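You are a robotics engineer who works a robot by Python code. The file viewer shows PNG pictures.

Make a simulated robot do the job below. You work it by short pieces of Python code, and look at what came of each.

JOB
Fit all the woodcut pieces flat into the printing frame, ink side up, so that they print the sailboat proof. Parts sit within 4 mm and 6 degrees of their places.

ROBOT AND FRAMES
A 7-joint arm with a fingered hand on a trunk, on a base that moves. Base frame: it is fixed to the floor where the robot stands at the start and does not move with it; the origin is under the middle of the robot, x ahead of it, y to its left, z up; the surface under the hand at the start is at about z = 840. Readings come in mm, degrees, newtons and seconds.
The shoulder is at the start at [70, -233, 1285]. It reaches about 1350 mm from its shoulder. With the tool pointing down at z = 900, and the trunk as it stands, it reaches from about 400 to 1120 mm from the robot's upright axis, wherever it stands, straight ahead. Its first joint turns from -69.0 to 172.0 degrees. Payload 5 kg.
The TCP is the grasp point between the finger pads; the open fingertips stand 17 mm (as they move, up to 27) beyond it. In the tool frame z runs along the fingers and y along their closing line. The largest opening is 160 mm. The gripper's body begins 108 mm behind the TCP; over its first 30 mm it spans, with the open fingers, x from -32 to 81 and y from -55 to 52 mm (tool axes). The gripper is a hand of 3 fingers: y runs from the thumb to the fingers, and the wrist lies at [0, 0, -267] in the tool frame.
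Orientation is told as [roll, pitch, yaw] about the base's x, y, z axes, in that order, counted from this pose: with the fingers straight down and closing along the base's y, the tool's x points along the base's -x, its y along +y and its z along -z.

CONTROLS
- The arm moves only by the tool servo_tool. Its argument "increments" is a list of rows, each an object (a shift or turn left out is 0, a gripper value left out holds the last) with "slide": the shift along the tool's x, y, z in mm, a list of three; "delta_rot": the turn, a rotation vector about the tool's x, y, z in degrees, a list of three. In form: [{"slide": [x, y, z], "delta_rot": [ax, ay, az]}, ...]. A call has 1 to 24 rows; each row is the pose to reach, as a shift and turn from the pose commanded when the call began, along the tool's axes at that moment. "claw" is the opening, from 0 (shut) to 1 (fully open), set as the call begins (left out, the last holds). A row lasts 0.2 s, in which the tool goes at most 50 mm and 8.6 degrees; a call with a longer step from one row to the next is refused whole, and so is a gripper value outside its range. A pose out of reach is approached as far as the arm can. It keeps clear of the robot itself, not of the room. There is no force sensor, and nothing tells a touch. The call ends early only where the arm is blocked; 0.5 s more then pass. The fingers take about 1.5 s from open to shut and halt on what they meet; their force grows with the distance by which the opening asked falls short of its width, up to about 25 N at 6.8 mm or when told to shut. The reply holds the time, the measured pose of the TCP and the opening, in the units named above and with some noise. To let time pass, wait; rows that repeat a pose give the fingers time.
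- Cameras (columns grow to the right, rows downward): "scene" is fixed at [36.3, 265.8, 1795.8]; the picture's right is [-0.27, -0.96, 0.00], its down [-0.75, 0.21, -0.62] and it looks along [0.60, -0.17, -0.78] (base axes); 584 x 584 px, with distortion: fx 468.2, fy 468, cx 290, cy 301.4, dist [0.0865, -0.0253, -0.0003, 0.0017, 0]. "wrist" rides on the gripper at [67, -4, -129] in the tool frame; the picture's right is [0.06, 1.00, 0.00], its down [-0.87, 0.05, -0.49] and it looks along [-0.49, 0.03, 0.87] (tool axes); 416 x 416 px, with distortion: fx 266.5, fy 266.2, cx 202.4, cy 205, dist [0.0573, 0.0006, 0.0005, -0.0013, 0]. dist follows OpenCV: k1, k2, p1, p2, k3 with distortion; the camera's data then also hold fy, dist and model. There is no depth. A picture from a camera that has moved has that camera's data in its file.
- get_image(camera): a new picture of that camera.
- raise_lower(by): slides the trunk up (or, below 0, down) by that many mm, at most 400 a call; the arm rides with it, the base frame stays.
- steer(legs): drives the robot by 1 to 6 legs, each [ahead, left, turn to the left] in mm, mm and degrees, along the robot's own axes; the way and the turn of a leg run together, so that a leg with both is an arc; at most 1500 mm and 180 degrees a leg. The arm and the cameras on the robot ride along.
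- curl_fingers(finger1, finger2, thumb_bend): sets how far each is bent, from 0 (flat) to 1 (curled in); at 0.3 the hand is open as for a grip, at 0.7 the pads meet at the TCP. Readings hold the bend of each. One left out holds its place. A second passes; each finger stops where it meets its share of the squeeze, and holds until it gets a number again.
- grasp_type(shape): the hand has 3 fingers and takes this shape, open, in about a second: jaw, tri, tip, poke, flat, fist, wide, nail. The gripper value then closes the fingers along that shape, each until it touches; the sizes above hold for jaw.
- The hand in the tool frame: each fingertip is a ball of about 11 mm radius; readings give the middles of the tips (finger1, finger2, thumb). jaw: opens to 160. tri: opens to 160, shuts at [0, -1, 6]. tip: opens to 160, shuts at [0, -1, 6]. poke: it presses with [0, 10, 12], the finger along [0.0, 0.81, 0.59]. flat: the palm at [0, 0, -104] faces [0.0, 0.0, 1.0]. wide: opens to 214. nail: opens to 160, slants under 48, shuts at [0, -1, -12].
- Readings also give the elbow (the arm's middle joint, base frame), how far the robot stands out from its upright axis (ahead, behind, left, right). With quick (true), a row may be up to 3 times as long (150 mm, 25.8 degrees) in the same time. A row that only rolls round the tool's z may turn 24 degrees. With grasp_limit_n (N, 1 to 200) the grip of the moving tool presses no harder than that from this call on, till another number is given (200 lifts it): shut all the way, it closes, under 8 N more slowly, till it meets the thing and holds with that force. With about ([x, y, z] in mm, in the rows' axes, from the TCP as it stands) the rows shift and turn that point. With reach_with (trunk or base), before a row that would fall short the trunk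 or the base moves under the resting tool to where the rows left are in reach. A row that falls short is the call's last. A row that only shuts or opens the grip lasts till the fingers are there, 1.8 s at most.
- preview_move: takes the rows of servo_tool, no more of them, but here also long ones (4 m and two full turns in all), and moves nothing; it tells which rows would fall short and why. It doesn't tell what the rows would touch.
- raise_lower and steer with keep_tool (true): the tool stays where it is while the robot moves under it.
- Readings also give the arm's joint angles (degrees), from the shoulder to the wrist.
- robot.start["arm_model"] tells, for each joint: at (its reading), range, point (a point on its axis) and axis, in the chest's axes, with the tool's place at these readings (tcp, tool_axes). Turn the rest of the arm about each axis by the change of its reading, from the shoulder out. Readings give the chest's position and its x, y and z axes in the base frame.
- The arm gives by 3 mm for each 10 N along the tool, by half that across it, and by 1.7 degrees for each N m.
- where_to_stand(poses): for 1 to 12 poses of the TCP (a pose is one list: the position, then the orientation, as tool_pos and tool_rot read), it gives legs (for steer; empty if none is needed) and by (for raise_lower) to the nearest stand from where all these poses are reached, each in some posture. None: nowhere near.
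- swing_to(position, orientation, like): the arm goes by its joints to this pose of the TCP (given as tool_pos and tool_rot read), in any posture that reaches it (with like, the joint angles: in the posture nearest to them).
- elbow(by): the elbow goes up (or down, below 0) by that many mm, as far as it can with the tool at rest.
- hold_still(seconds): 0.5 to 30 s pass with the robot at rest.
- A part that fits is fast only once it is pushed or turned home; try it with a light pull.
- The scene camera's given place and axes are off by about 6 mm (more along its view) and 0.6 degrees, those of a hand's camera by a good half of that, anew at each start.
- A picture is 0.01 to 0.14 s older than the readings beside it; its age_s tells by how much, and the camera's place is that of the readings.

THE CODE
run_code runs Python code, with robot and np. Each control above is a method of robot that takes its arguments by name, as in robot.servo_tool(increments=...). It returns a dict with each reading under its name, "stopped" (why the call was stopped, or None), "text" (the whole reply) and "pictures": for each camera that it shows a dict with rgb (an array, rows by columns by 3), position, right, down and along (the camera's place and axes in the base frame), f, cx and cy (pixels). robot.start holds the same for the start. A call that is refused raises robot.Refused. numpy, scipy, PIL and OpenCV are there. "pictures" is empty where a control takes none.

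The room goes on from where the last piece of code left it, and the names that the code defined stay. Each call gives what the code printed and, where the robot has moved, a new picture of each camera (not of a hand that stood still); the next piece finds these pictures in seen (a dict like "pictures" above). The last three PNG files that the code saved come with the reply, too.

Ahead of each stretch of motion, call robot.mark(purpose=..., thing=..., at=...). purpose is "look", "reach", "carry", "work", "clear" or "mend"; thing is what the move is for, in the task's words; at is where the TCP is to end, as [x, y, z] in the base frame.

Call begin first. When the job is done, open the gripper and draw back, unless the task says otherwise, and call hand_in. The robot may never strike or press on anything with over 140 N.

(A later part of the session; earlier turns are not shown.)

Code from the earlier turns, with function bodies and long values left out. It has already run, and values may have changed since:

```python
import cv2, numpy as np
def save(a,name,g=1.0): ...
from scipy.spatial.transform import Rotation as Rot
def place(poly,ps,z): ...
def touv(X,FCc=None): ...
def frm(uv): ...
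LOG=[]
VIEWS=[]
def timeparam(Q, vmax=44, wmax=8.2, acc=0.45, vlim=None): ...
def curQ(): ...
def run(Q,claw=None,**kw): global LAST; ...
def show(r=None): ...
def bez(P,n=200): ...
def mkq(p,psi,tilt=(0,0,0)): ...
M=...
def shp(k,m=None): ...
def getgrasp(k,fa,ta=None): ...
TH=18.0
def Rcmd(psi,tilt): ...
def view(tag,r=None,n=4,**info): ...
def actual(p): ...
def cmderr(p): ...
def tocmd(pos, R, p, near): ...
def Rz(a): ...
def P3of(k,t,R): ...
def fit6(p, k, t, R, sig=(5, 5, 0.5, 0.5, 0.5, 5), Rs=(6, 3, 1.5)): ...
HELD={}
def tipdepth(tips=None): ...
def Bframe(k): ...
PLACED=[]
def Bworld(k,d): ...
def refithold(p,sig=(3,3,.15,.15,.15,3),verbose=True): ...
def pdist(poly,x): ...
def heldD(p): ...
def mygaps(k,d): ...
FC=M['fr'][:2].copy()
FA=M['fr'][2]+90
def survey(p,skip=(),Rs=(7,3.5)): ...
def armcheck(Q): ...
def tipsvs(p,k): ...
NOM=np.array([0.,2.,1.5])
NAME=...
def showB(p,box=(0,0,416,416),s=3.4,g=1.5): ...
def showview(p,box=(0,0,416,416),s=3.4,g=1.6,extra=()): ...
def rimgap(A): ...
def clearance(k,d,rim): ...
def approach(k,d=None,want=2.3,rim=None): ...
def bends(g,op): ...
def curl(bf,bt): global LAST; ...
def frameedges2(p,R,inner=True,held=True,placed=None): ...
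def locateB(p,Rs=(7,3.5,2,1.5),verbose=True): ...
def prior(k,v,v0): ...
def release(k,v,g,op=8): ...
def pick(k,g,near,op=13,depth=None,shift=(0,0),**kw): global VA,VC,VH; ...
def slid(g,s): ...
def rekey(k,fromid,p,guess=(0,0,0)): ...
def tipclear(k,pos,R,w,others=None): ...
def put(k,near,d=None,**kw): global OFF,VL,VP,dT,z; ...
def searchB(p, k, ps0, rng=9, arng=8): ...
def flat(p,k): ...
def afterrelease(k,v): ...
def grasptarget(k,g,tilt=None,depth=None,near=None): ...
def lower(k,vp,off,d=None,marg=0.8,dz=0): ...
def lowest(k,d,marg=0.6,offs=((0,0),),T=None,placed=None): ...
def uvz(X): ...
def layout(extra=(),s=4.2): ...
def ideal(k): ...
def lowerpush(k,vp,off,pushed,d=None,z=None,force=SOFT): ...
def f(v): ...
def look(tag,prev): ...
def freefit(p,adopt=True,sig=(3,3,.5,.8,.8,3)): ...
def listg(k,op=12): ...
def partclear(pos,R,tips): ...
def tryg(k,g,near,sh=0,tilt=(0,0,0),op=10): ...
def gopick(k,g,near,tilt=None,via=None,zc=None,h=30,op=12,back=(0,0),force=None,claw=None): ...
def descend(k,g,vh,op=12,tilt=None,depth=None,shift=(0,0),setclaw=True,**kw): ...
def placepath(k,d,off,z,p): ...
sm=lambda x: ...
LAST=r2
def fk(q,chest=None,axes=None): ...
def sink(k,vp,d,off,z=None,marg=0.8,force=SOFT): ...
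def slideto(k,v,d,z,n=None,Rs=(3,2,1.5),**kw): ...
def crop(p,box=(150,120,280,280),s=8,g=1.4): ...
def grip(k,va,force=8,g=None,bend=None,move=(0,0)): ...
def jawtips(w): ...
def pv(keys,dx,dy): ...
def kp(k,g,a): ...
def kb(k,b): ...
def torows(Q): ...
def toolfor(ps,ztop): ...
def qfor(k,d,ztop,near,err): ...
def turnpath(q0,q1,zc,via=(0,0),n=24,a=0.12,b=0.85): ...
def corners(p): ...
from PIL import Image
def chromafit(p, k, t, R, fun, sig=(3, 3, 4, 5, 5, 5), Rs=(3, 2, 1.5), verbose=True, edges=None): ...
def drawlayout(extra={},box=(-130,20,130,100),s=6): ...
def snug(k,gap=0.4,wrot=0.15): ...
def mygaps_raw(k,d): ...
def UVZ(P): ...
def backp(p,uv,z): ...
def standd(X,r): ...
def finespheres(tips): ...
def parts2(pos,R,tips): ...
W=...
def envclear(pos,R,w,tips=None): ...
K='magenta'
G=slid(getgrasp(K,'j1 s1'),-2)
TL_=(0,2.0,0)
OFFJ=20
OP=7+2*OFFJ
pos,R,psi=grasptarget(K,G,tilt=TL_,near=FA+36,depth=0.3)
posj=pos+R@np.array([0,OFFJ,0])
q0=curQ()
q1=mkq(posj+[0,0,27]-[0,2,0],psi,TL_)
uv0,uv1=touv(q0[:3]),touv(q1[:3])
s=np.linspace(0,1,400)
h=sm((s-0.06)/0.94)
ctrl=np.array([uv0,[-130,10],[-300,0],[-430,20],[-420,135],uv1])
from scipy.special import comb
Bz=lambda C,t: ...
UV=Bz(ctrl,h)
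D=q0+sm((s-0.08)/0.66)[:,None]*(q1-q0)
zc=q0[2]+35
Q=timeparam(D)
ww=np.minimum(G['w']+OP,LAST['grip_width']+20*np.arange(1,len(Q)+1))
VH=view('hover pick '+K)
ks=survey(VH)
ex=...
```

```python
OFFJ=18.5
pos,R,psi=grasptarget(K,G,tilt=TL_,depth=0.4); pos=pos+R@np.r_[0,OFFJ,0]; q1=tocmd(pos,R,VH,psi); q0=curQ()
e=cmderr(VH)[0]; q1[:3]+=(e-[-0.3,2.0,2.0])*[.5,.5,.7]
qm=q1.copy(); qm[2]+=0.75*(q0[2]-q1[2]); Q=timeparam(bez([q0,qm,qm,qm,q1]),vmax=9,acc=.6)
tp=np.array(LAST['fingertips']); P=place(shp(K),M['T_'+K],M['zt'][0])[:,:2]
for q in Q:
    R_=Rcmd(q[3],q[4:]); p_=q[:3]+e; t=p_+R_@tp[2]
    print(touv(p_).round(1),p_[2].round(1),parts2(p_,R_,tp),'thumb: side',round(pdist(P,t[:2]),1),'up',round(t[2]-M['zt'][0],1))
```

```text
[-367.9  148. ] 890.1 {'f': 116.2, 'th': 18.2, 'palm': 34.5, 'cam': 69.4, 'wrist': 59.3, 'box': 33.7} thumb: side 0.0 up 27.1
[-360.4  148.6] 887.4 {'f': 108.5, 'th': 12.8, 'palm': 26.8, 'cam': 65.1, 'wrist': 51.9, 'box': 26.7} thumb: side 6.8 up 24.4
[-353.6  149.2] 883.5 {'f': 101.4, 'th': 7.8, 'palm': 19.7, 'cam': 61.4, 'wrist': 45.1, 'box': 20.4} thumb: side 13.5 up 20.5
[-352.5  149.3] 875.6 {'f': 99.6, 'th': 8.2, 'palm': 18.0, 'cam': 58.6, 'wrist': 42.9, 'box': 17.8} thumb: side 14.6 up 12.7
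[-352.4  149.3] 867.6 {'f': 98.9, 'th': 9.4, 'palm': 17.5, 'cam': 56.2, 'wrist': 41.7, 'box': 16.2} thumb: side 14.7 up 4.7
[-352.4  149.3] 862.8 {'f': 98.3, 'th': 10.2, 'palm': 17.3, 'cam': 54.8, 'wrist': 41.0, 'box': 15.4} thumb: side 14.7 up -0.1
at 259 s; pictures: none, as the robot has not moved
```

```python
r=run(Q)
VA=view('at '+K); M['V_%d'%VA['id']][:]=M['V_%d'%VH['id']]; survey(VA,Rs=(6,3))
dep,cl=tipsvs(VA,K); print('t',r['t'],'w',r['grip_width'],'err',R.T@(actual(VA)[0]-pos),'depth',dep,'side gaps',cl,'cmd err',cmderr(VA)[0],parts2(*actual(VA),tp))
print(M['T_magenta'])
save(showview(VA,s=2.8,g=1.3,extra=ex),'a.png')
```

```text
t 260.1 w 89.0 err [-0.4  -0.32 -0.64] depth [-0.5   0.5  -0.42] side gaps [42.59 41.71  4.05] cmd err [-0.55  2.61  2.46] {'f': 97.8, 'th': 10.1, 'palm': 16.4, 'cam': 53.6, 'wrist': 39.6, 'box': 14.1}
[659.53 418.61 218.31]
at 260 s; pictures: scene, wrist, a.png
```

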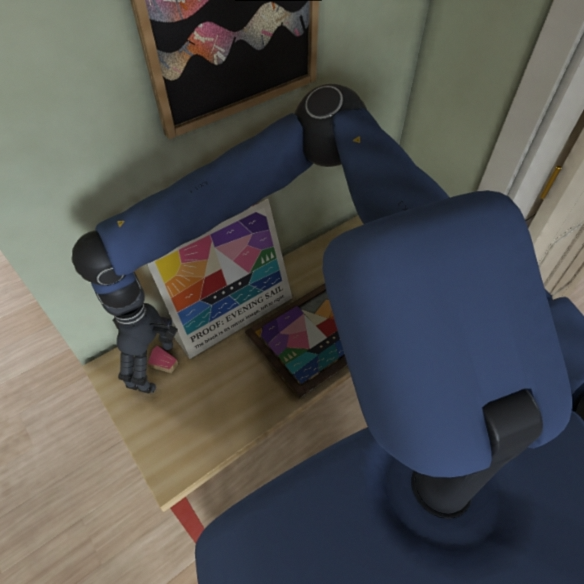

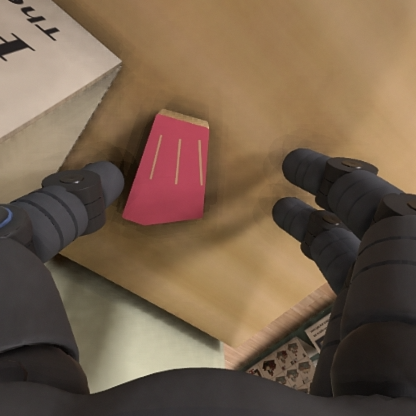

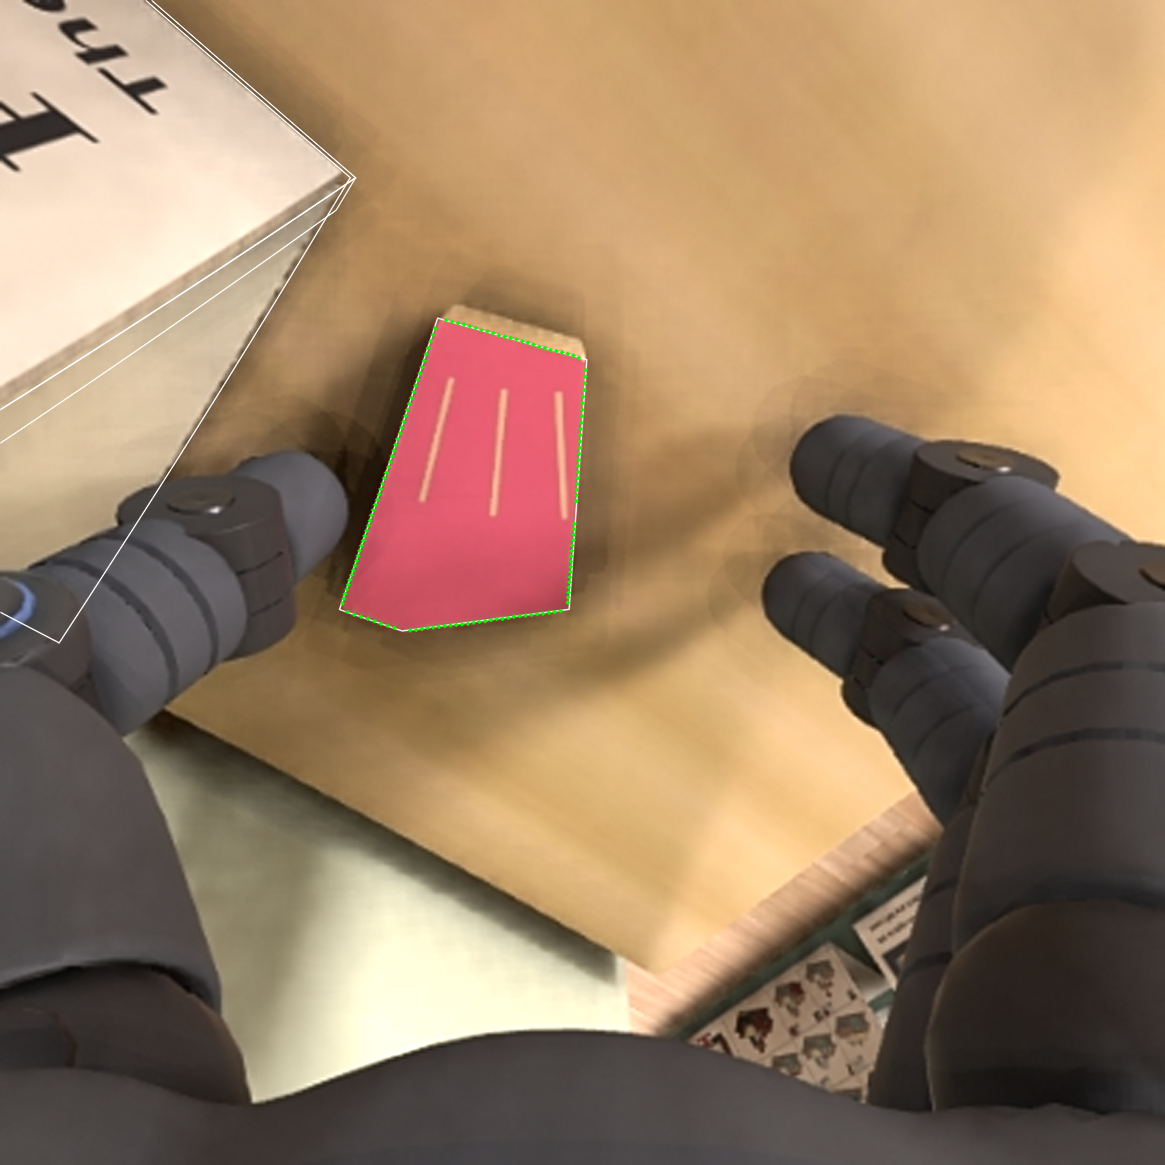

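```python
VC=grip(K,VA,force=5,move=(0,OFFJ+0.5))
save(showB(VC,s=2.8,g=1.3),'a.png'); print(LAST['t'])
```

```text
w 36.2 [[14.8, 26.3, 7.1], [-14.9, 30.2, 6.9], [0.5, -33.0, 5.0]] piece moved [ 2.75 -1.32 -0.18  0.49  0.09  7.99] cnt [40  8 25  9 24] res 0.12 tips in piece [[18.1, -24.0, 0.8], [-10.1, -33.9, -0.4], [-8.0, 31.1, 1.2]] []
262.4
at 262 s; pictures: scene, wrist, a.png
```

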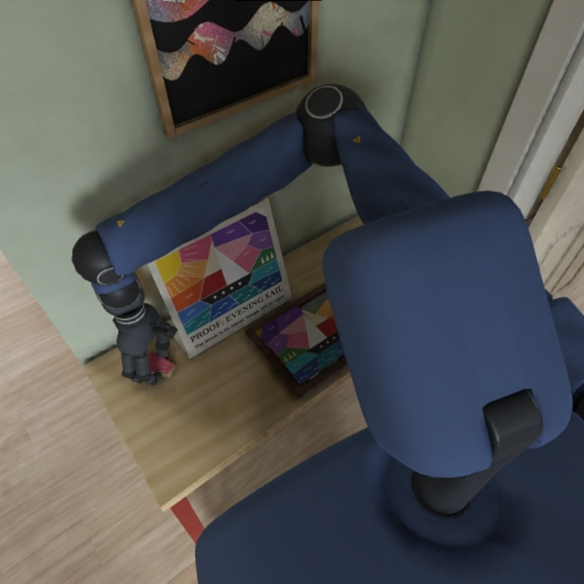

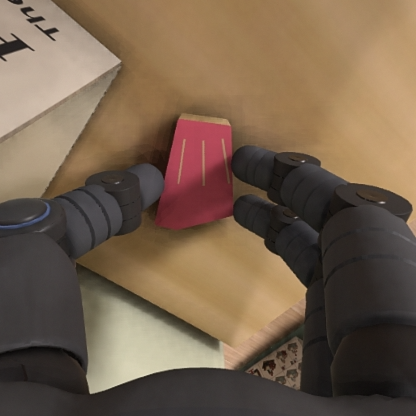

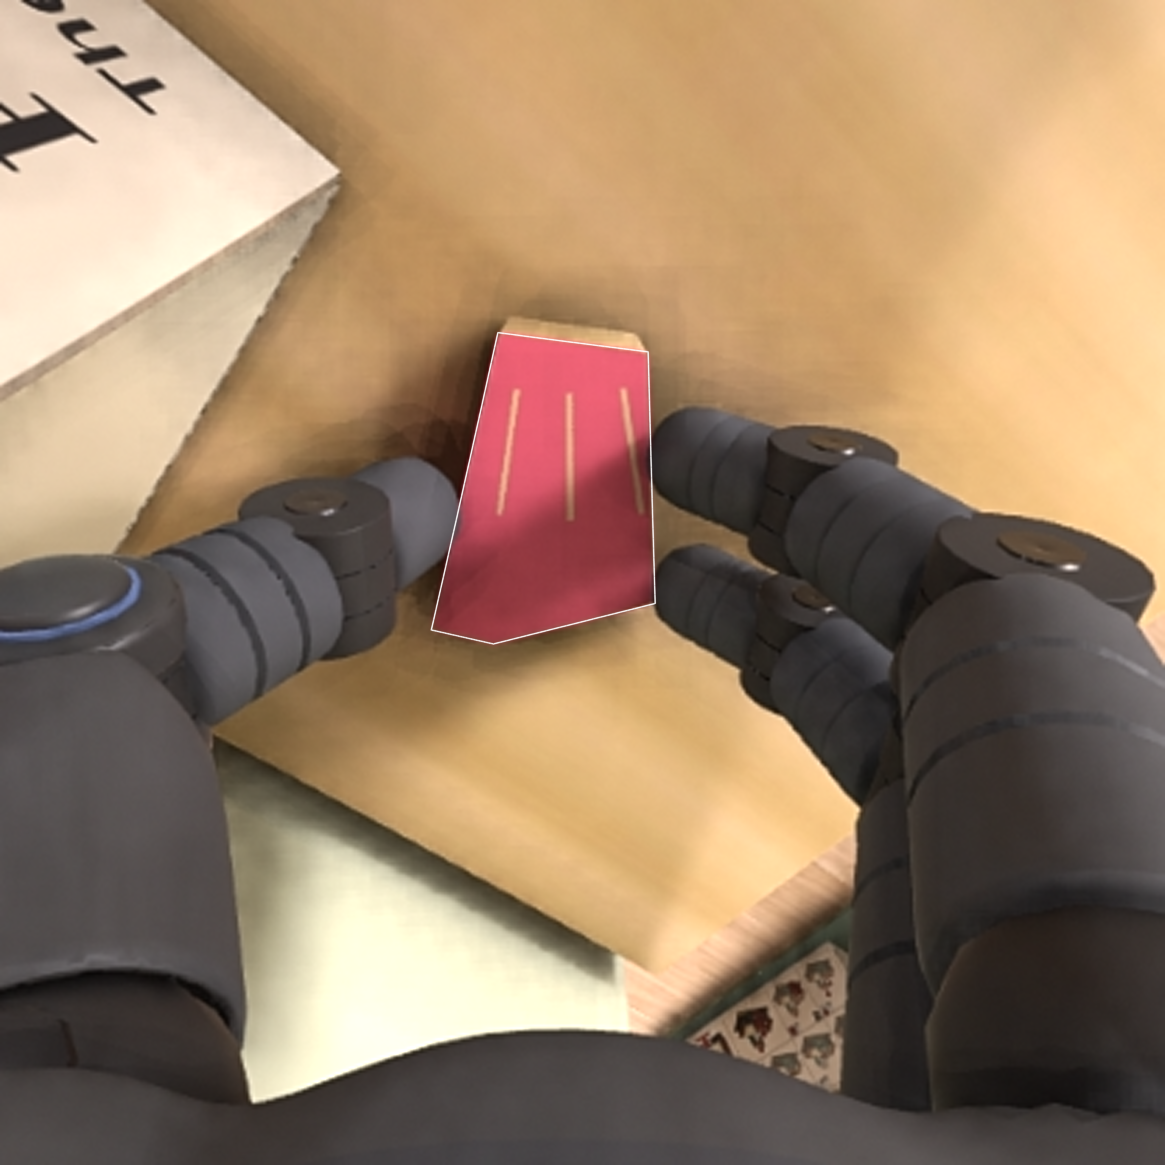

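```python
for p in VIEWS:
    if p['tag'].startswith('at ') or p['tag'].startswith('closed '):
        k=p['tag'].split()[1]
        if p['tag'].startswith('closed'): print(p['tag'].ljust(16),tipsvs(p,k)[0].round(1),p['tips'][:,2])
```

```text
closed navy      [0.9 1.1 2. ] [6.  6.  5.8]
closed teal3     [ 0.6  0.6 -0.2] [6.  6.  5.2]
closed teal2     [3.5 3.7 2.6] [6.  6.  5.2]
closed blue      [1.  1.1 0.3] [2.2 3.4 6.4]
closed teal1     [1.  1.  0.1] [5.3 6.4 4.5]
closed hull      [1.6 1.6 0.7] [6.4 6.4 5.4]
closed lblue     [0.8 0.8 0.2] [5.9 5.5 4.9]
closed white     [3.3 3.3 2.6] [6.1 6.1 4.2]
closed green     [1.2 1.2 0.2] [6.2 5.6 5.2]
closed pink      [ 0.9  0.9 -0.1] [5.9 6.2 4.4]
closed red       [ 0.4  3.5 -0.6] [7.  7.2 5.9]
closed cream     [1.6 1.5 0.9] [5.8 5.9 4.5]
closed redor     [2.8 2.9 2.1] [6.3 5.9 5.8]
closed orange    [-0.3 -0.5 -1.2] [8.  6.  5.4]
closed purple2   [-1.4  2.5  0. ] [6.7 6.4 5. ]
closed lpink     [-0.3 -0.4 -1.2] [5.4 6.  5.8]
closed purple1   [ 1.7  1.5 -1. ] [6.  7.1 5.6]
closed lorange   [1.2 1.2 0.5] [6.8 6.8 4.8]
closed dpurple   [ 0.5  0.7 -0.1] [6.1 7.4 4.7]
closed magenta   [-0.7  0.3 -0.8] [7.1 6.9 5. ]
at 262 s; pictures: none, as the robot has not moved
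```

```python
dG=np.array([-0.3,-1.9,0.]); print(mygaps(K,dG))
OFF=approach(K,dG,want=3.3); print(lowest(K,dG)[0]-M['zb'][0],lowest(K,dG))
for BETA in (0,2,4):
    for d,z in ((dG+np.r_[OFF,0],25),(dG+np.r_[OFF,0],13.5),(dG,13.5)):
        pos,R=toolfor(Bworld(K,d),M['zb'][0]+z); print(BETA,d.round(1),z,parts2(pos,R,HELD['tips']),parts2(pos,R,jawtips(50))['th'])
BETA=2.5
q0=curQ(); q1,pos=qfor(K,dG+np.r_[OFF,0],M['zb'][0]+TH+7,FA+105,np.array([-1,1.5,3.])); print(q0,q1,q1[3]-FA)
uv0,uv1=touv(q0[:3]),touv(q1[:3])
s=np.linspace(0,1,600); h=sm((s-0.02)/0.93)
ctrl=np.array([uv0,[-410,135],[-440,0],[-250,20],[-60,0],[35,30],uv1])
UV=Bz(ctrl,h); D=q0+sm((s-0.35)/0.5)[:,None]*(q1-q0); D[:,:2]=np.array([frm(a) for a in UV])
zc=q1[2]+16; D[:,2]=np.where(s<0.5,q0[2]+(zc-q0[2])*np.sin(np.clip(s/0.36,0,1)*np.pi/2),q1[2]+(zc-q1[2])*np.sin(np.clip((1-s)/0.3,0,1)*np.pi/2))
vl=np.interp(s,[0,0.08,0.25,0.8,1],[12,16,42,42,22])
Q=timeparam(D,vlim=vl)
for q in Q: print(touv(q[:3]).round(0),round(q[2]),round(q[3]-FA),envclear(q[:3]+NOM,Rcmd(q[3],q[4:]),0,HELD['tips']))
print(len(Q),armcheck(Q))
```

```text
[('rim', [3.1, 3.1]), ('purple1', [0.1, 0.1]), ('lorange', [0.5, 0.8]), ('cream', [0.5, -0.6])]
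approach offset [3.54 4.21] clearance 3.3 over rim
13.171194439635883 (np.float64(877.0573165578407), 'lorange')
0 [3.2 2.3 0. ] 25 {'f': 87.6, 'th': 12.0, 'palm': 51.3, 'cam': 100.5, 'wrist': 85.7, 'box': 56.8} 11.2
0 [3.2 2.3 0. ] 13.5 {'f': 83.3, 'th': 8.4, 'palm': 47.8, 'cam': 98.0, 'wrist': 82.2, 'box': 53.2} 7.6
0 [-0.3 -1.9  0. ] 13.5 {'f': 85.5, 'th': 12.0, 'palm': 51.4, 'cam': 98.5, 'wrist': 85.8, 'box': 57.0} 11.4
2 [3.2 2.3 0. ] 25 {'f': 87.4, 'th': 14.7, 'palm': 55.7, 'cam': 103.8, 'wrist': 91.5, 'box': 61.3} 13.9
2 [3.2 2.3 0. ] 13.5 {'f': 83.0, 'th': 11.1, 'palm': 52.1, 'cam': 101.2, 'wrist': 87.9, 'box': 57.8} 10.4
2 [-0.3 -1.9  0. ] 13.5 {'f': 85.2, 'th': 14.8, 'palm': 55.8, 'cam': 101.8, 'wrist': 91.6, 'box': 61.6} 14.1
4 [3.2 2.3 0. ] 25 {'f': 87.2, 'th': 17.4, 'palm': 60.1, 'cam': 107.1, 'wrist': 97.1, 'box': 65.9} 16.7
4 [3.2 2.3 0. ] 13.5 {'f': 82.7, 'th': 13.9, 'palm': 56.5, 'cam': 104.5, 'wrist': 93.6, 'box': 62.3} 13.2
4 [-0.3 -1.9  0. ] 13.5 {'f': 84.9, 'th': 17.6, 'palm': 60.2, 'cam': 105.2, 'wrist': 97.3, 'box': 66.2} 16.9
[647.31 426.97 861.34  58.51   0.04   1.58   0.  ] [721.64  34.94 892.12 124.02   2.6    2.79   0.  ] 101.92446391524419
[-349.  150.] 867 36 (9.4, 'stand')
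[-354.  148.] 878 36 (11.4, 'stand')
[-368.  140.] 891 36 (19.5, 'stand')
[-383.  115.] 902 36 (35.2, 'stand')
[-374.   78.] 907 36 (46.7, 'stand')
[-343.   54.] 908 37 (53.9, 'stand')
[-307.   39.] 908 40 (64.2, 'stand')
[-268.   30.] 908 44 (70.0, 'stand')
[-229.   24.] 908 49 (72.3, 'stand')
[-190.   21.] 908 54 (72.3, 'stand')
[-150.   20.] 908 60 (70.6, 'stand')
[-111.   21.] 908 66 (67.4, 'stand')
[-71.  24.] 908 73 (62.7, 'stand')
[-34.  29.] 908 81 (56.5, 'stand')
[-3. 37.] 908 89 (49.2, 'stand')
[22. 47.] 907 96 (39.5, 'stand')
[41. 67.] 902 102 (21.1, 'stand')
[42. 71.] 892 102 (13.8, 'stand')
18 ((75, 'back'), array([ 110.,   28., -120.,  119.,  -65.,    2.,  -36.]))
at 262 s; pictures: none, as the robot has not moved
```

```python
BETA=0.0
q1,pos=qfor(K,dG+np.r_[OFF,0],M['zb'][0]+TH+7,FA+105,np.array([-1,1.5,3.]))
uv1=touv(q1[:3]); ctrl=np.array([uv0,[-410,135],[-440,0],[-250,20],[-60,0],[35,30],uv1])
UV=Bz(ctrl,h); D=q0+sm((s-0.35)/0.5)[:,None]*(q1-q0); D[:,:2]=np.array([frm(a) for a in UV])
zc=q1[2]+16; D[:,2]=np.where(s<0.5,q0[2]+(zc-q0[2])*np.sin(np.clip(s/0.36,0,1)*np.pi/2),q1[2]+(zc-q1[2])*np.sin(np.clip((1-s)/0.3,0,1)*np.pi/2))
Q=timeparam(D,vlim=np.interp(s,[0,0.08,0.25,0.75,0.9,1],[12,16,40,40,22,14]))
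pc=min(envclear(q[:3]+NOM,Rcmd(q[3],q[4:]),0,HELD['tips']) for q in Q); print(len(Q),pc); assert pc[0]>7 and len(Q)<=24
tx=robot.preview_move(increments=torows(Q))['text']; assert tx.startswith('every row'),tx
robot.mark(purpose='carry',thing=NAME[K],at=(pos-[0,0,11]).tolist())
r=run(Q); show()
VP=view('hover '+K); refithold(VP); locateB(VP); refithold(VP,verbose=False); print('held',heldD(VP),'cmd err',cmderr(VP)[0])
freefit(VP)
print(corners(VP)); print({n:Bframe(n).round(1).tolist() for n in ['cream','orange','lorange','purple1']})
save(showB(VP,(60,0,380,360),3.2),'a.png')
```

```text
18 (9.3, 'stand')
t 267.1 pos [719.9, 36.2, 894.9] err [-2.    1.15  2.72] [-0.33  0.08 -0.28] w 36.5 tips [[14.7, 26.0, 6.2], [-14.7, 29.7, 6.2], [0.5, -30.6, 4.8]] 
  q [111.4, 25.8, -122.7, 117.4, -63.4, 5.4, -36.0] elbow uv [ 327.2  -152.42] 1458.2 chest [65.1, 127.7, 1286.0]
in hand: change [-0.81 -0.05  0.26  0.25  0.12 -0.52] cnt [37  8 23 11 24] res 0.20
view corr [-0.27 -0.07 -0.19 -0.07 -0.11 -0.05] sd [0.09 0.08 0.15] seen 12 moved {'lblue': [-0.1, 0.2, -0.4], 'purple1': [0.0, -0.4, 0.3]} res 0.07
held (array([ 2.79,  1.79, -0.94]), np.float64(25.103665737955453), np.float64(0.250787654337637)) cmd err [-0.87  1.88  2.7 ]
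free fit [-0.12  0.47 -1.85  1.76  2.81  0.15] +- [0.07 0.11 0.45 0.48 0.74 0.16] res 0.08 [36  8 24 10 23]
tips in piece [[18.8, -23.3, 2.5], [-9.2, -33.3, -0.6], [-7.7, 31.6, 3.4]]
[[73.0, 90.3, 21.0], [6.9, 91.3, 24.2], [6.8, 77.2, 24.8], [26.0, 45.1, 25.0], [76.8, 62.7, 21.9]]
{'cream': [-1.5, 0.2, -1.7], 'orange': [0.6, -2.0, 0.5], 'lorange': [-1.9, -2.4, 0.3], 'purple1': [0.6, -2.0, -0.0]}
at 267 s; pictures: scene, wrist, a.png
```

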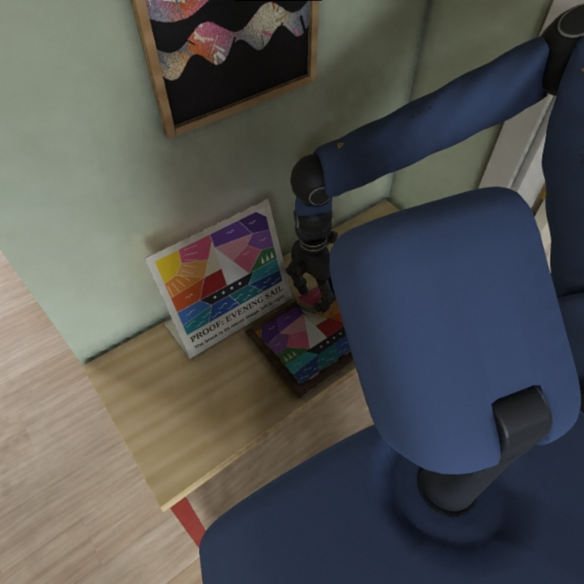

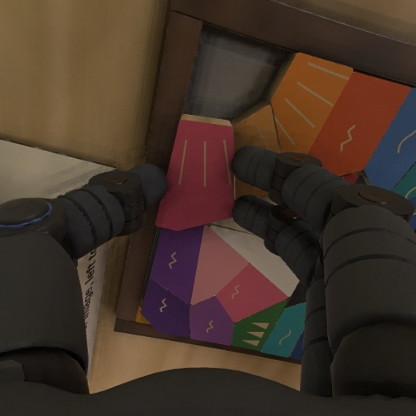

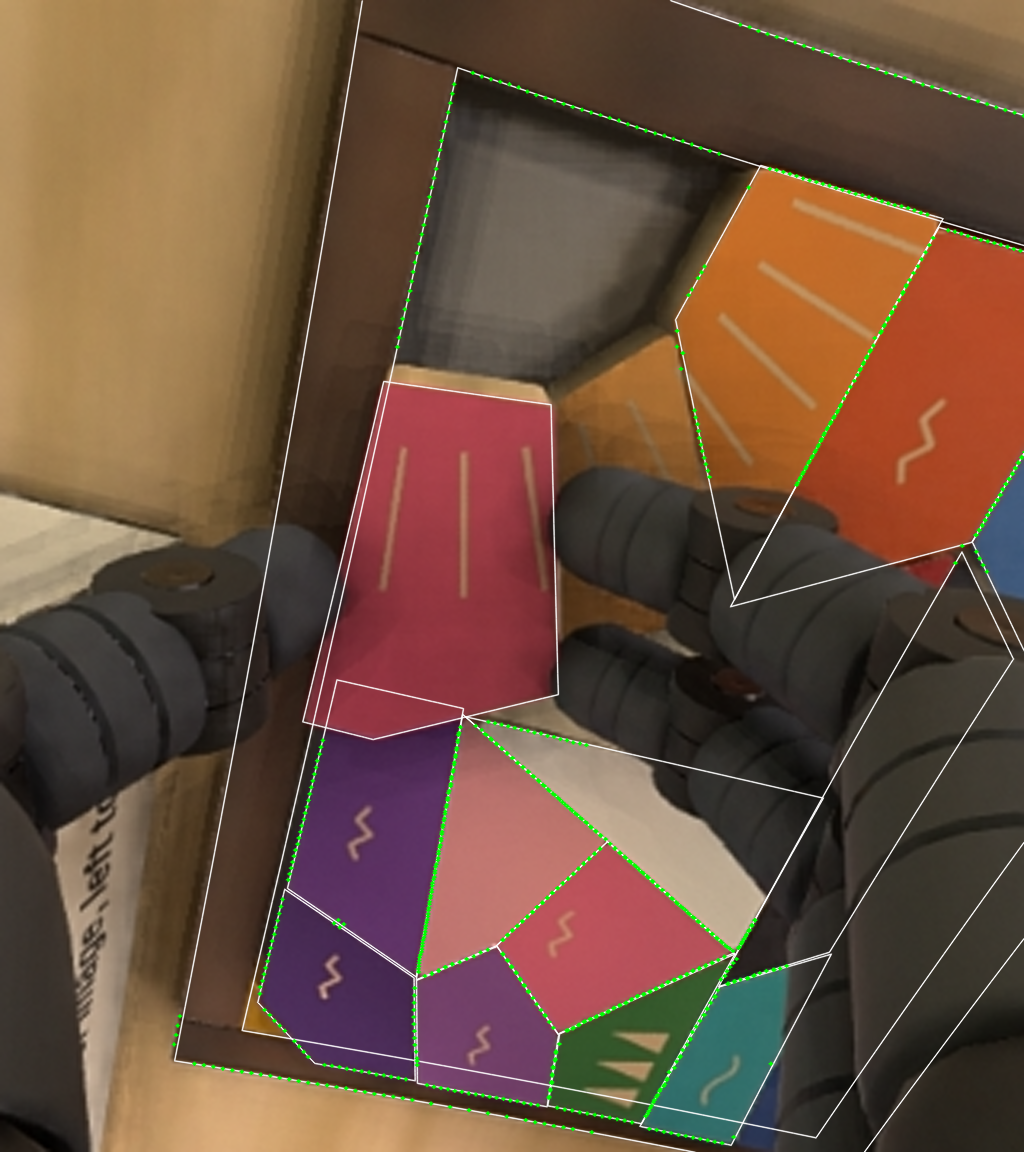

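```python
Hs=dict(HELD)
def inhand(p,H):
    a,R=actual(p); t=a+R@H['t']; Rw=R@H['R']
    f=fit6(p,K,t,Rw,sig=(3,3,3,5,5,3),Rs=(3,2,1.5)); (t2,R2_),E=chromafit(p,K,t,Rw,lambda a:a[...,0]-a[...,1],verbose=False)
    out=[]
    for tt_,RR_ in((f['t'],f['R']),(t2,R2_)): out.append(np.r_[R.T@(tt_-t),np.degrees(R.T@Rot.from_matrix(RR_@Rw.T).as_rotvec())].round(2))
    return out
H0=VC['held']
print('pick ',*inhand(VC,H0)); print('hover',*inhand(VP,H0))
a=np.asarray(VC['rgb'])[100:245,140:255].astype(float); b=np.asarray(VP['rgb'])[100:245,140:255].astype(float)*1.5
mix=np.stack([a[...,0]-a[...,1],b[...,0]-b[...,1],b[...,0]-b[...,1]],-1).clip(0,130)*1.9
save(cv2.resize(np.concatenate([a,b.clip(0,255),mix],1).astype(np.uint8),None,fx=4.5,fy=4.5,interpolation=cv2.INTER_CUBIC),'a.png')
```

```text
pick  [-0.25 -0.06  0.78 -0.82 -1.17 -0.01] [-0.22 -0.07  0.81 -0.66 -1.28  0.05]
hover [-0.86  0.54  1.42 -1.35 -3.49  0.35] [-0.61  0.63  0.65 -0.84 -2.47  0.45]
at 267 s; pictures: a.png
```

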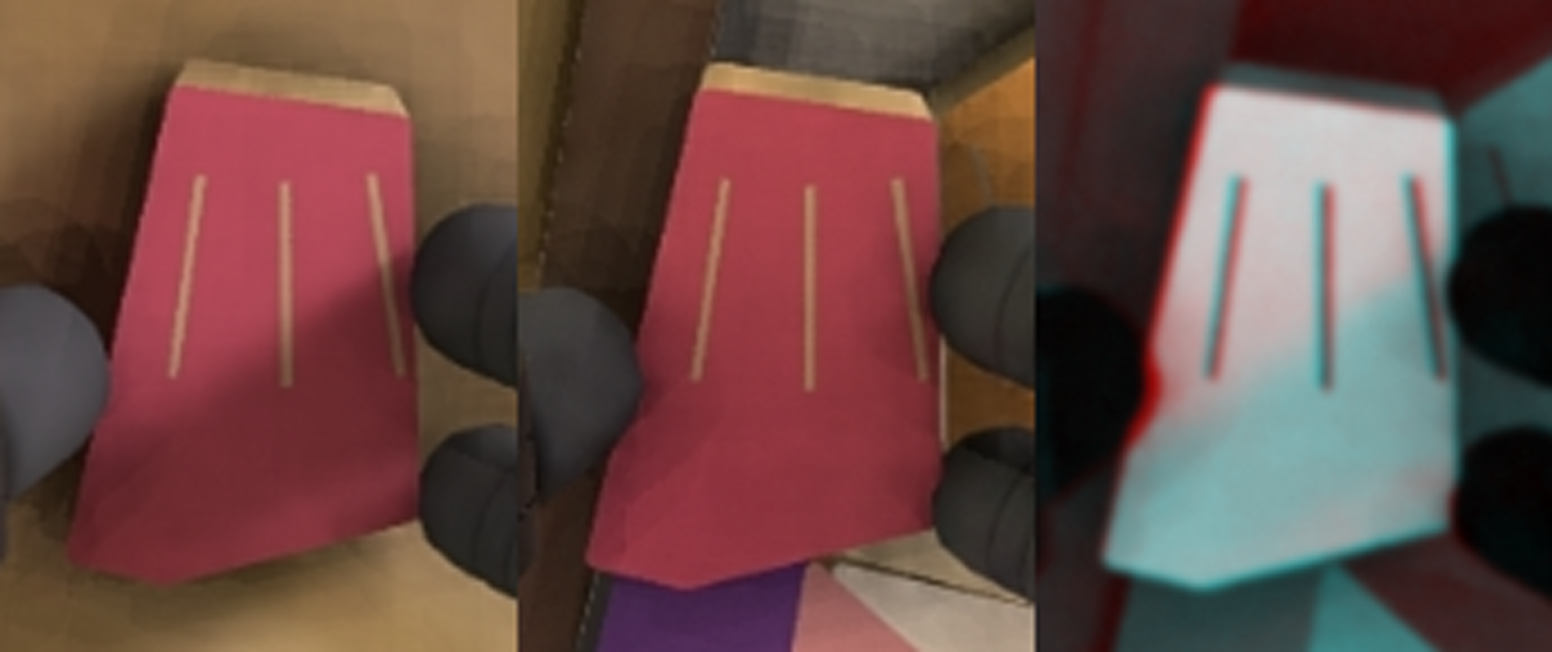

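```python
HELD.update(H0); refithold(VP,sig=(3,3,.25,.4,.4,3)); print(tipdepth().round(1).tolist(),heldD(VP),corners(VP))
OFF=approach(K,dG,want=3.5)
VS,z=sink(K,VP,dG,OFF,force=4,marg=1.2)
print(corners(VS),parts2(*actual(VS),HELD['tips'])); print('in hand',*inhand(VS,H0))
save(showB(VS,(60,0,380,360),3.2),'a.png')
```

```text
in hand: change [-0.78 -0.07  0.21  0.68  0.5  -0.59] cnt [37  8 24 10 23] res 0.13
[[18.6, -23.1, 0.8], [-9.6, -33.2, -0.8], [-8.2, 31.8, 1.0]] (array([ 2.75,  1.8 , -0.97]), np.float64(24.920037003126367), np.float64(0.6176868283375178)) [[74.3, 90.8, 24.5], [8.1, 91.9, 25.1], [7.9, 77.8, 25.2], [27.1, 45.6, 25.2], [78.0, 63.1, 24.7]]
approach offset [3.86 4.6 ] clearance 3.5 over rim
release height 14.2 (lorange)
in hand: change [ 0.02  0.02 -0.05  0.01  0.09  0.2 ] cnt [36  8 24 19 23] res 0.17
view corr [ 1.89 -0.07  0.74 -0.06 -0.13  0.  ] sd [0.07 0.07 0.13] seen 14 moved {'cream': [-0.0, 0.1, -0.8]} res 0.08
t 268.2 w 36.7 held (array([3.79, 1.99, 0.29]), np.float64(14.148812553917196), np.float64(0.4226904176994275)) [('rim', [-0.9, -0.6]), ('purple1', [3.9, 3.9]), ('lorange', [3.5, 2.9]), ('cream', [6.1, 4.3])] cmd err [-1.81  1.42  2.68]
[[75.0, 91.7, 13.9], [8.7, 91.4, 14.3], [8.9, 77.2, 14.3], [28.7, 45.5, 14.3], [79.2, 64.1, 14.0]] {'f': 83.5, 'th': 8.5, 'palm': 47.9, 'cam': 97.3, 'wrist': 82.4, 'box': 53.4}
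in hand [-0.62  0.61  0.63 -1.32 -2.27  0.33] [-0.55  0.6   0.51 -1.13 -2.23  0.41]
at 268 s; pictures: scene, wrist, a.png
```

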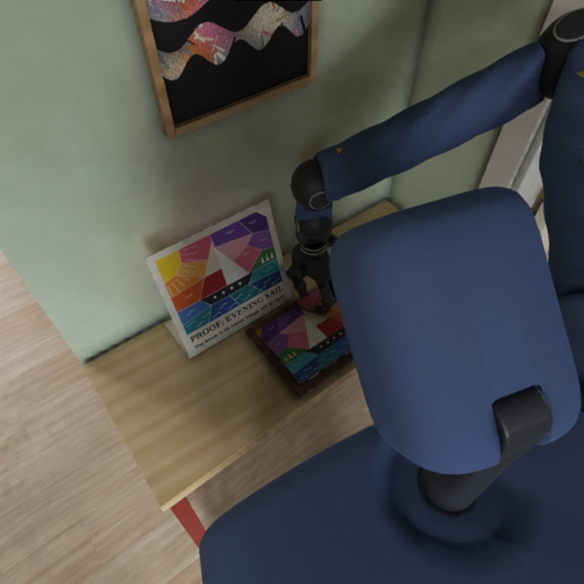

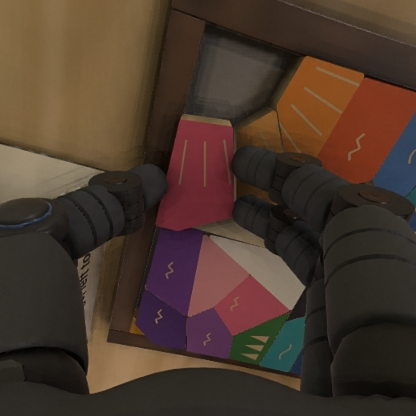

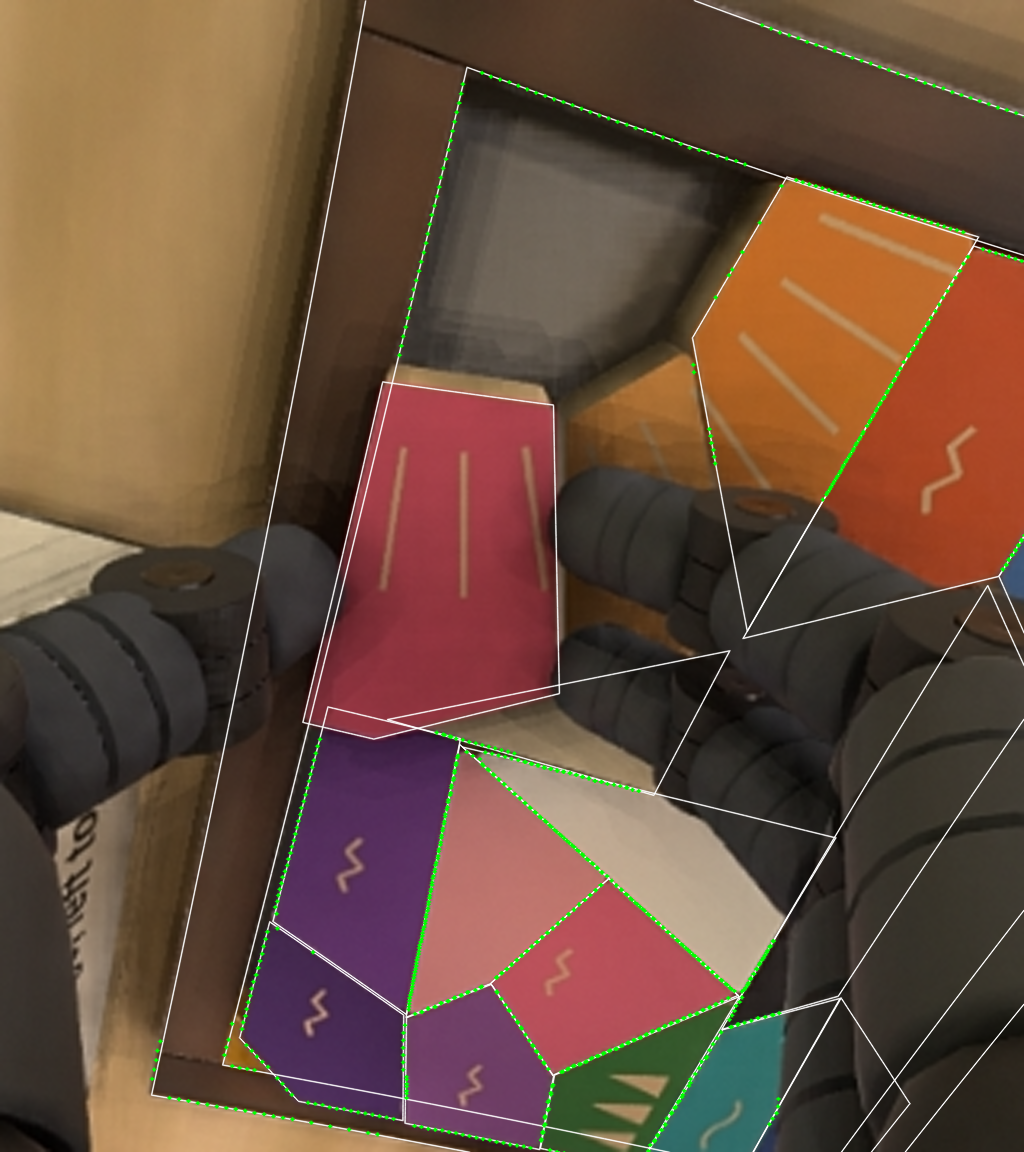

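```python
VL=slideto(K,VS,[-0.9,-2.0,0.],M['zb'][0]+14.2)
print(corners(VL)); print('in hand',*inhand(VL,H0)); print({n:Bframe(n).round(1).tolist() for n in ['cream','orange','lorange','purple1','dpurple']})
save(showB(VL,(60,0,380,360),3.2),'a.png')
```

```text
in hand: change [-0.01 -0.    0.07  0.06  0.09 -0.2 ] cnt [36  8 24 11 23] res 0.15
view corr [ 0.22 -0.6   1.01 -0.03  0.05  0.04] sd [0.08 0.07 0.14] seen 15 moved {'teal3': [0.2, -0.4, 0.2], 'hull': [-0.1, -0.7, 0.1], 'lblue': [0.4, -0.0, 0.4], 'white': [-0.6, 0.4, 0.4], 'cream': [-0.4, 1.0, 0.2], 'redor': [0.4, 0.0, 0.1], 'lpink': [0.1, 0.5, 0.3], 'dpurple': [-0.0, 1.3, -0.2]} res 0.10
t 269.1 w 36.4 held (array([-0.94, -1.45,  0.15]), np.float64(13.553140186513247), np.float64(0.36357128851508264)) [('rim', [2.6, 2.8]), ('purple1', [-0.6, -0.6]), ('lorange', [2.0, 1.4]), ('cream', [1.2, -0.5])] cmd err [-1.3   1.65  1.94]
free fit [-0.07  0.24 -0.96  0.62  1.87  0.19] +- [0.07 0.09 0.4  0.42 0.65 0.15] res 0.05 [35  8 24 11 23]
[[70.3, 88.2, 13.3], [4.1, 88.1, 13.7], [4.2, 73.9, 13.7], [23.9, 42.1, 13.7], [74.5, 60.6, 13.4]]
in hand [-0.65  0.59  0.71 -1.48 -2.7   0.34] [-0.58  0.58  0.59 -1.46 -2.67  0.39]
{'cream': [-2.7, 0.2, -2.3], 'orange': [0.7, -1.7, 0.6], 'lorange': [-1.0, -2.5, -0.4], 'purple1': [0.4, -2.1, 0.3], 'dpurple': [-0.0, -1.0, -0.1]}
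at 269 s; pictures: scene, wrist, a.png
```

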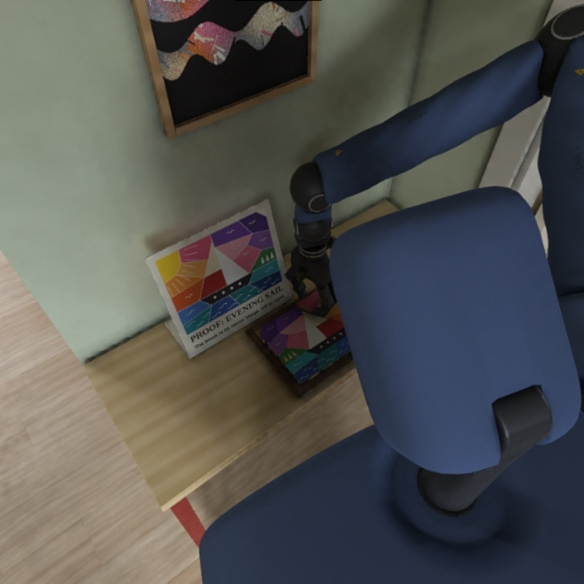

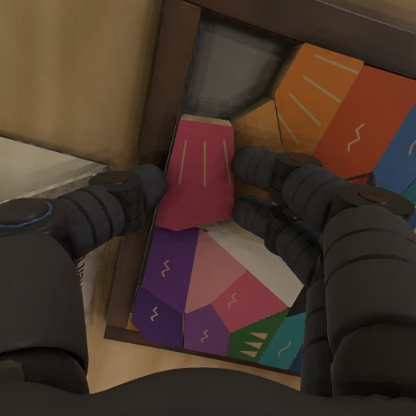

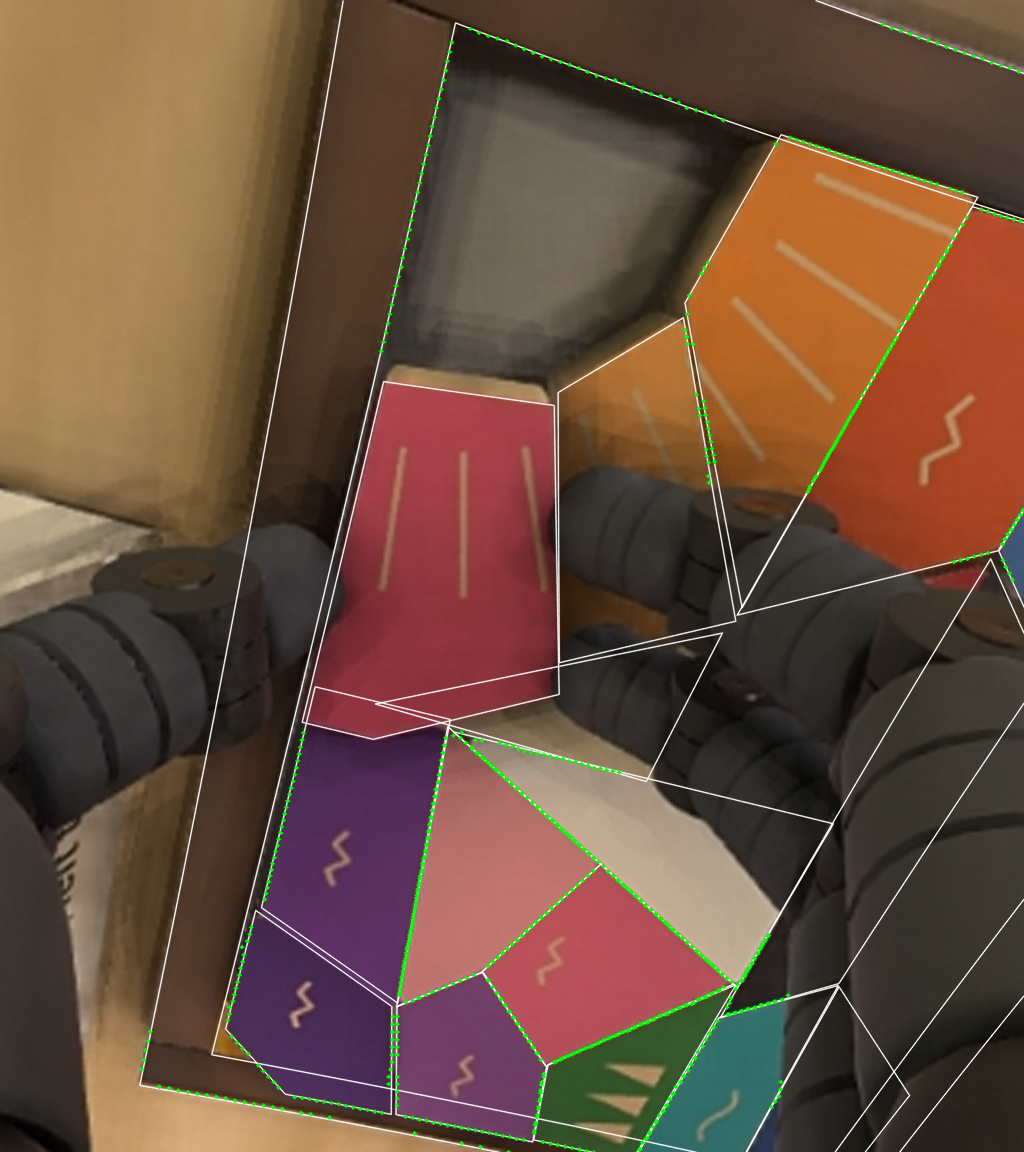

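```python
VR=release(K,VL,G)
ps=M['B_'+K]; (tt,RR),E=chromafit(VR,K,np.r_[ps[:2],M['zb'][0]],Rz(ps[2]),lambda a:a[...,0]-2*a[...,1]+a[...,2]); print(uvz(P3of(K,tt,RR)).round(1))
print({n:Bframe(n).round(1).tolist() for n in PLACED})
save(showB(VR,(60,0,380,360),3.2),'a.png')
im=np.asarray(VR['rgb']).astype(float); im=(255*(im/255)**0.6).clip(0,255).astype(np.uint8)
Image.fromarray(im[0:280,110:330]).resize((220*4,280*4),Image.BICUBIC).save('z.png')
```

```text
view corr [ 0.12 -0.51  1.2   0.04 -0.    0.05] sd [0.07 0.07 0.12] seen 16 moved {'cream': [-0.5, 0.7, 0.6], 'dpurple': [-0.1, 0.4, 0.1]} res 0.09
magenta flatness: dz -1.7+-0.5 tilt [1.65 3.51] +- [0.59 0.89] [48  7 24 39 20] res 0.14
magenta lies at [-2.29 -2.06 -3.57] shift on release [-1.35 -0.61 -3.72] [('rim', [5.3, 1.1]), ('purple1', [-0.4, -1.4]), ('lorange', [-0.0, 2.7]), ('cream', [-0.4, 0.9])]
magenta v [-0.08  0.35 -1.16  0.29  3.29 -0.06] sd [0.08 0.09 0.42 0.51 0.65 0.16] [50 10 27 42 24] res 0.09
[[69.9 85.6 15.1]
 [ 3.8 89.8 16.6]
 [ 3.  75.7 17.3]
 [20.7 42.7 18.6]
 [72.3 57.8 16.4]]
{'navy': [-0.8, -0.2, -1.0], 'teal3': [-0.2, -0.7, -0.5], 'teal2': [-1.1, -0.1, 0.9], 'blue': [-0.2, 0.6, 0.9], 'teal1': [-0.2, -0.9, 0.2], 'hull': [-0.7, -0.7, 0.6], 'lblue': [0.2, 0.1, 0.7], 'white': [-2.0, -1.8, 0.4], 'green': [0.9, -1.0, -0.3], 'pink': [-0.4, -0.8, 0.4], 'red': [-2.3, 1.1, -0.4], 'cream': [-3.5, 0.0, -1.7], 'redor': [-0.3, -0.8, 0.4], 'orange': [0.7, -1.7, 0.5], 'purple2': [0.0, -1.6, -0.1], 'lpink': [-1.0, -1.3, 0.5], 'purple1': [0.3, -2.0, 0.3], 'lorange': [-0.7, -2.4, -0.7], 'dpurple': [-0.4, -0.9, 0.0], 'magenta': [-2.3, -2.1, -3.6]}
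at 270 s; pictures: scene, wrist, a.png, z.png
```

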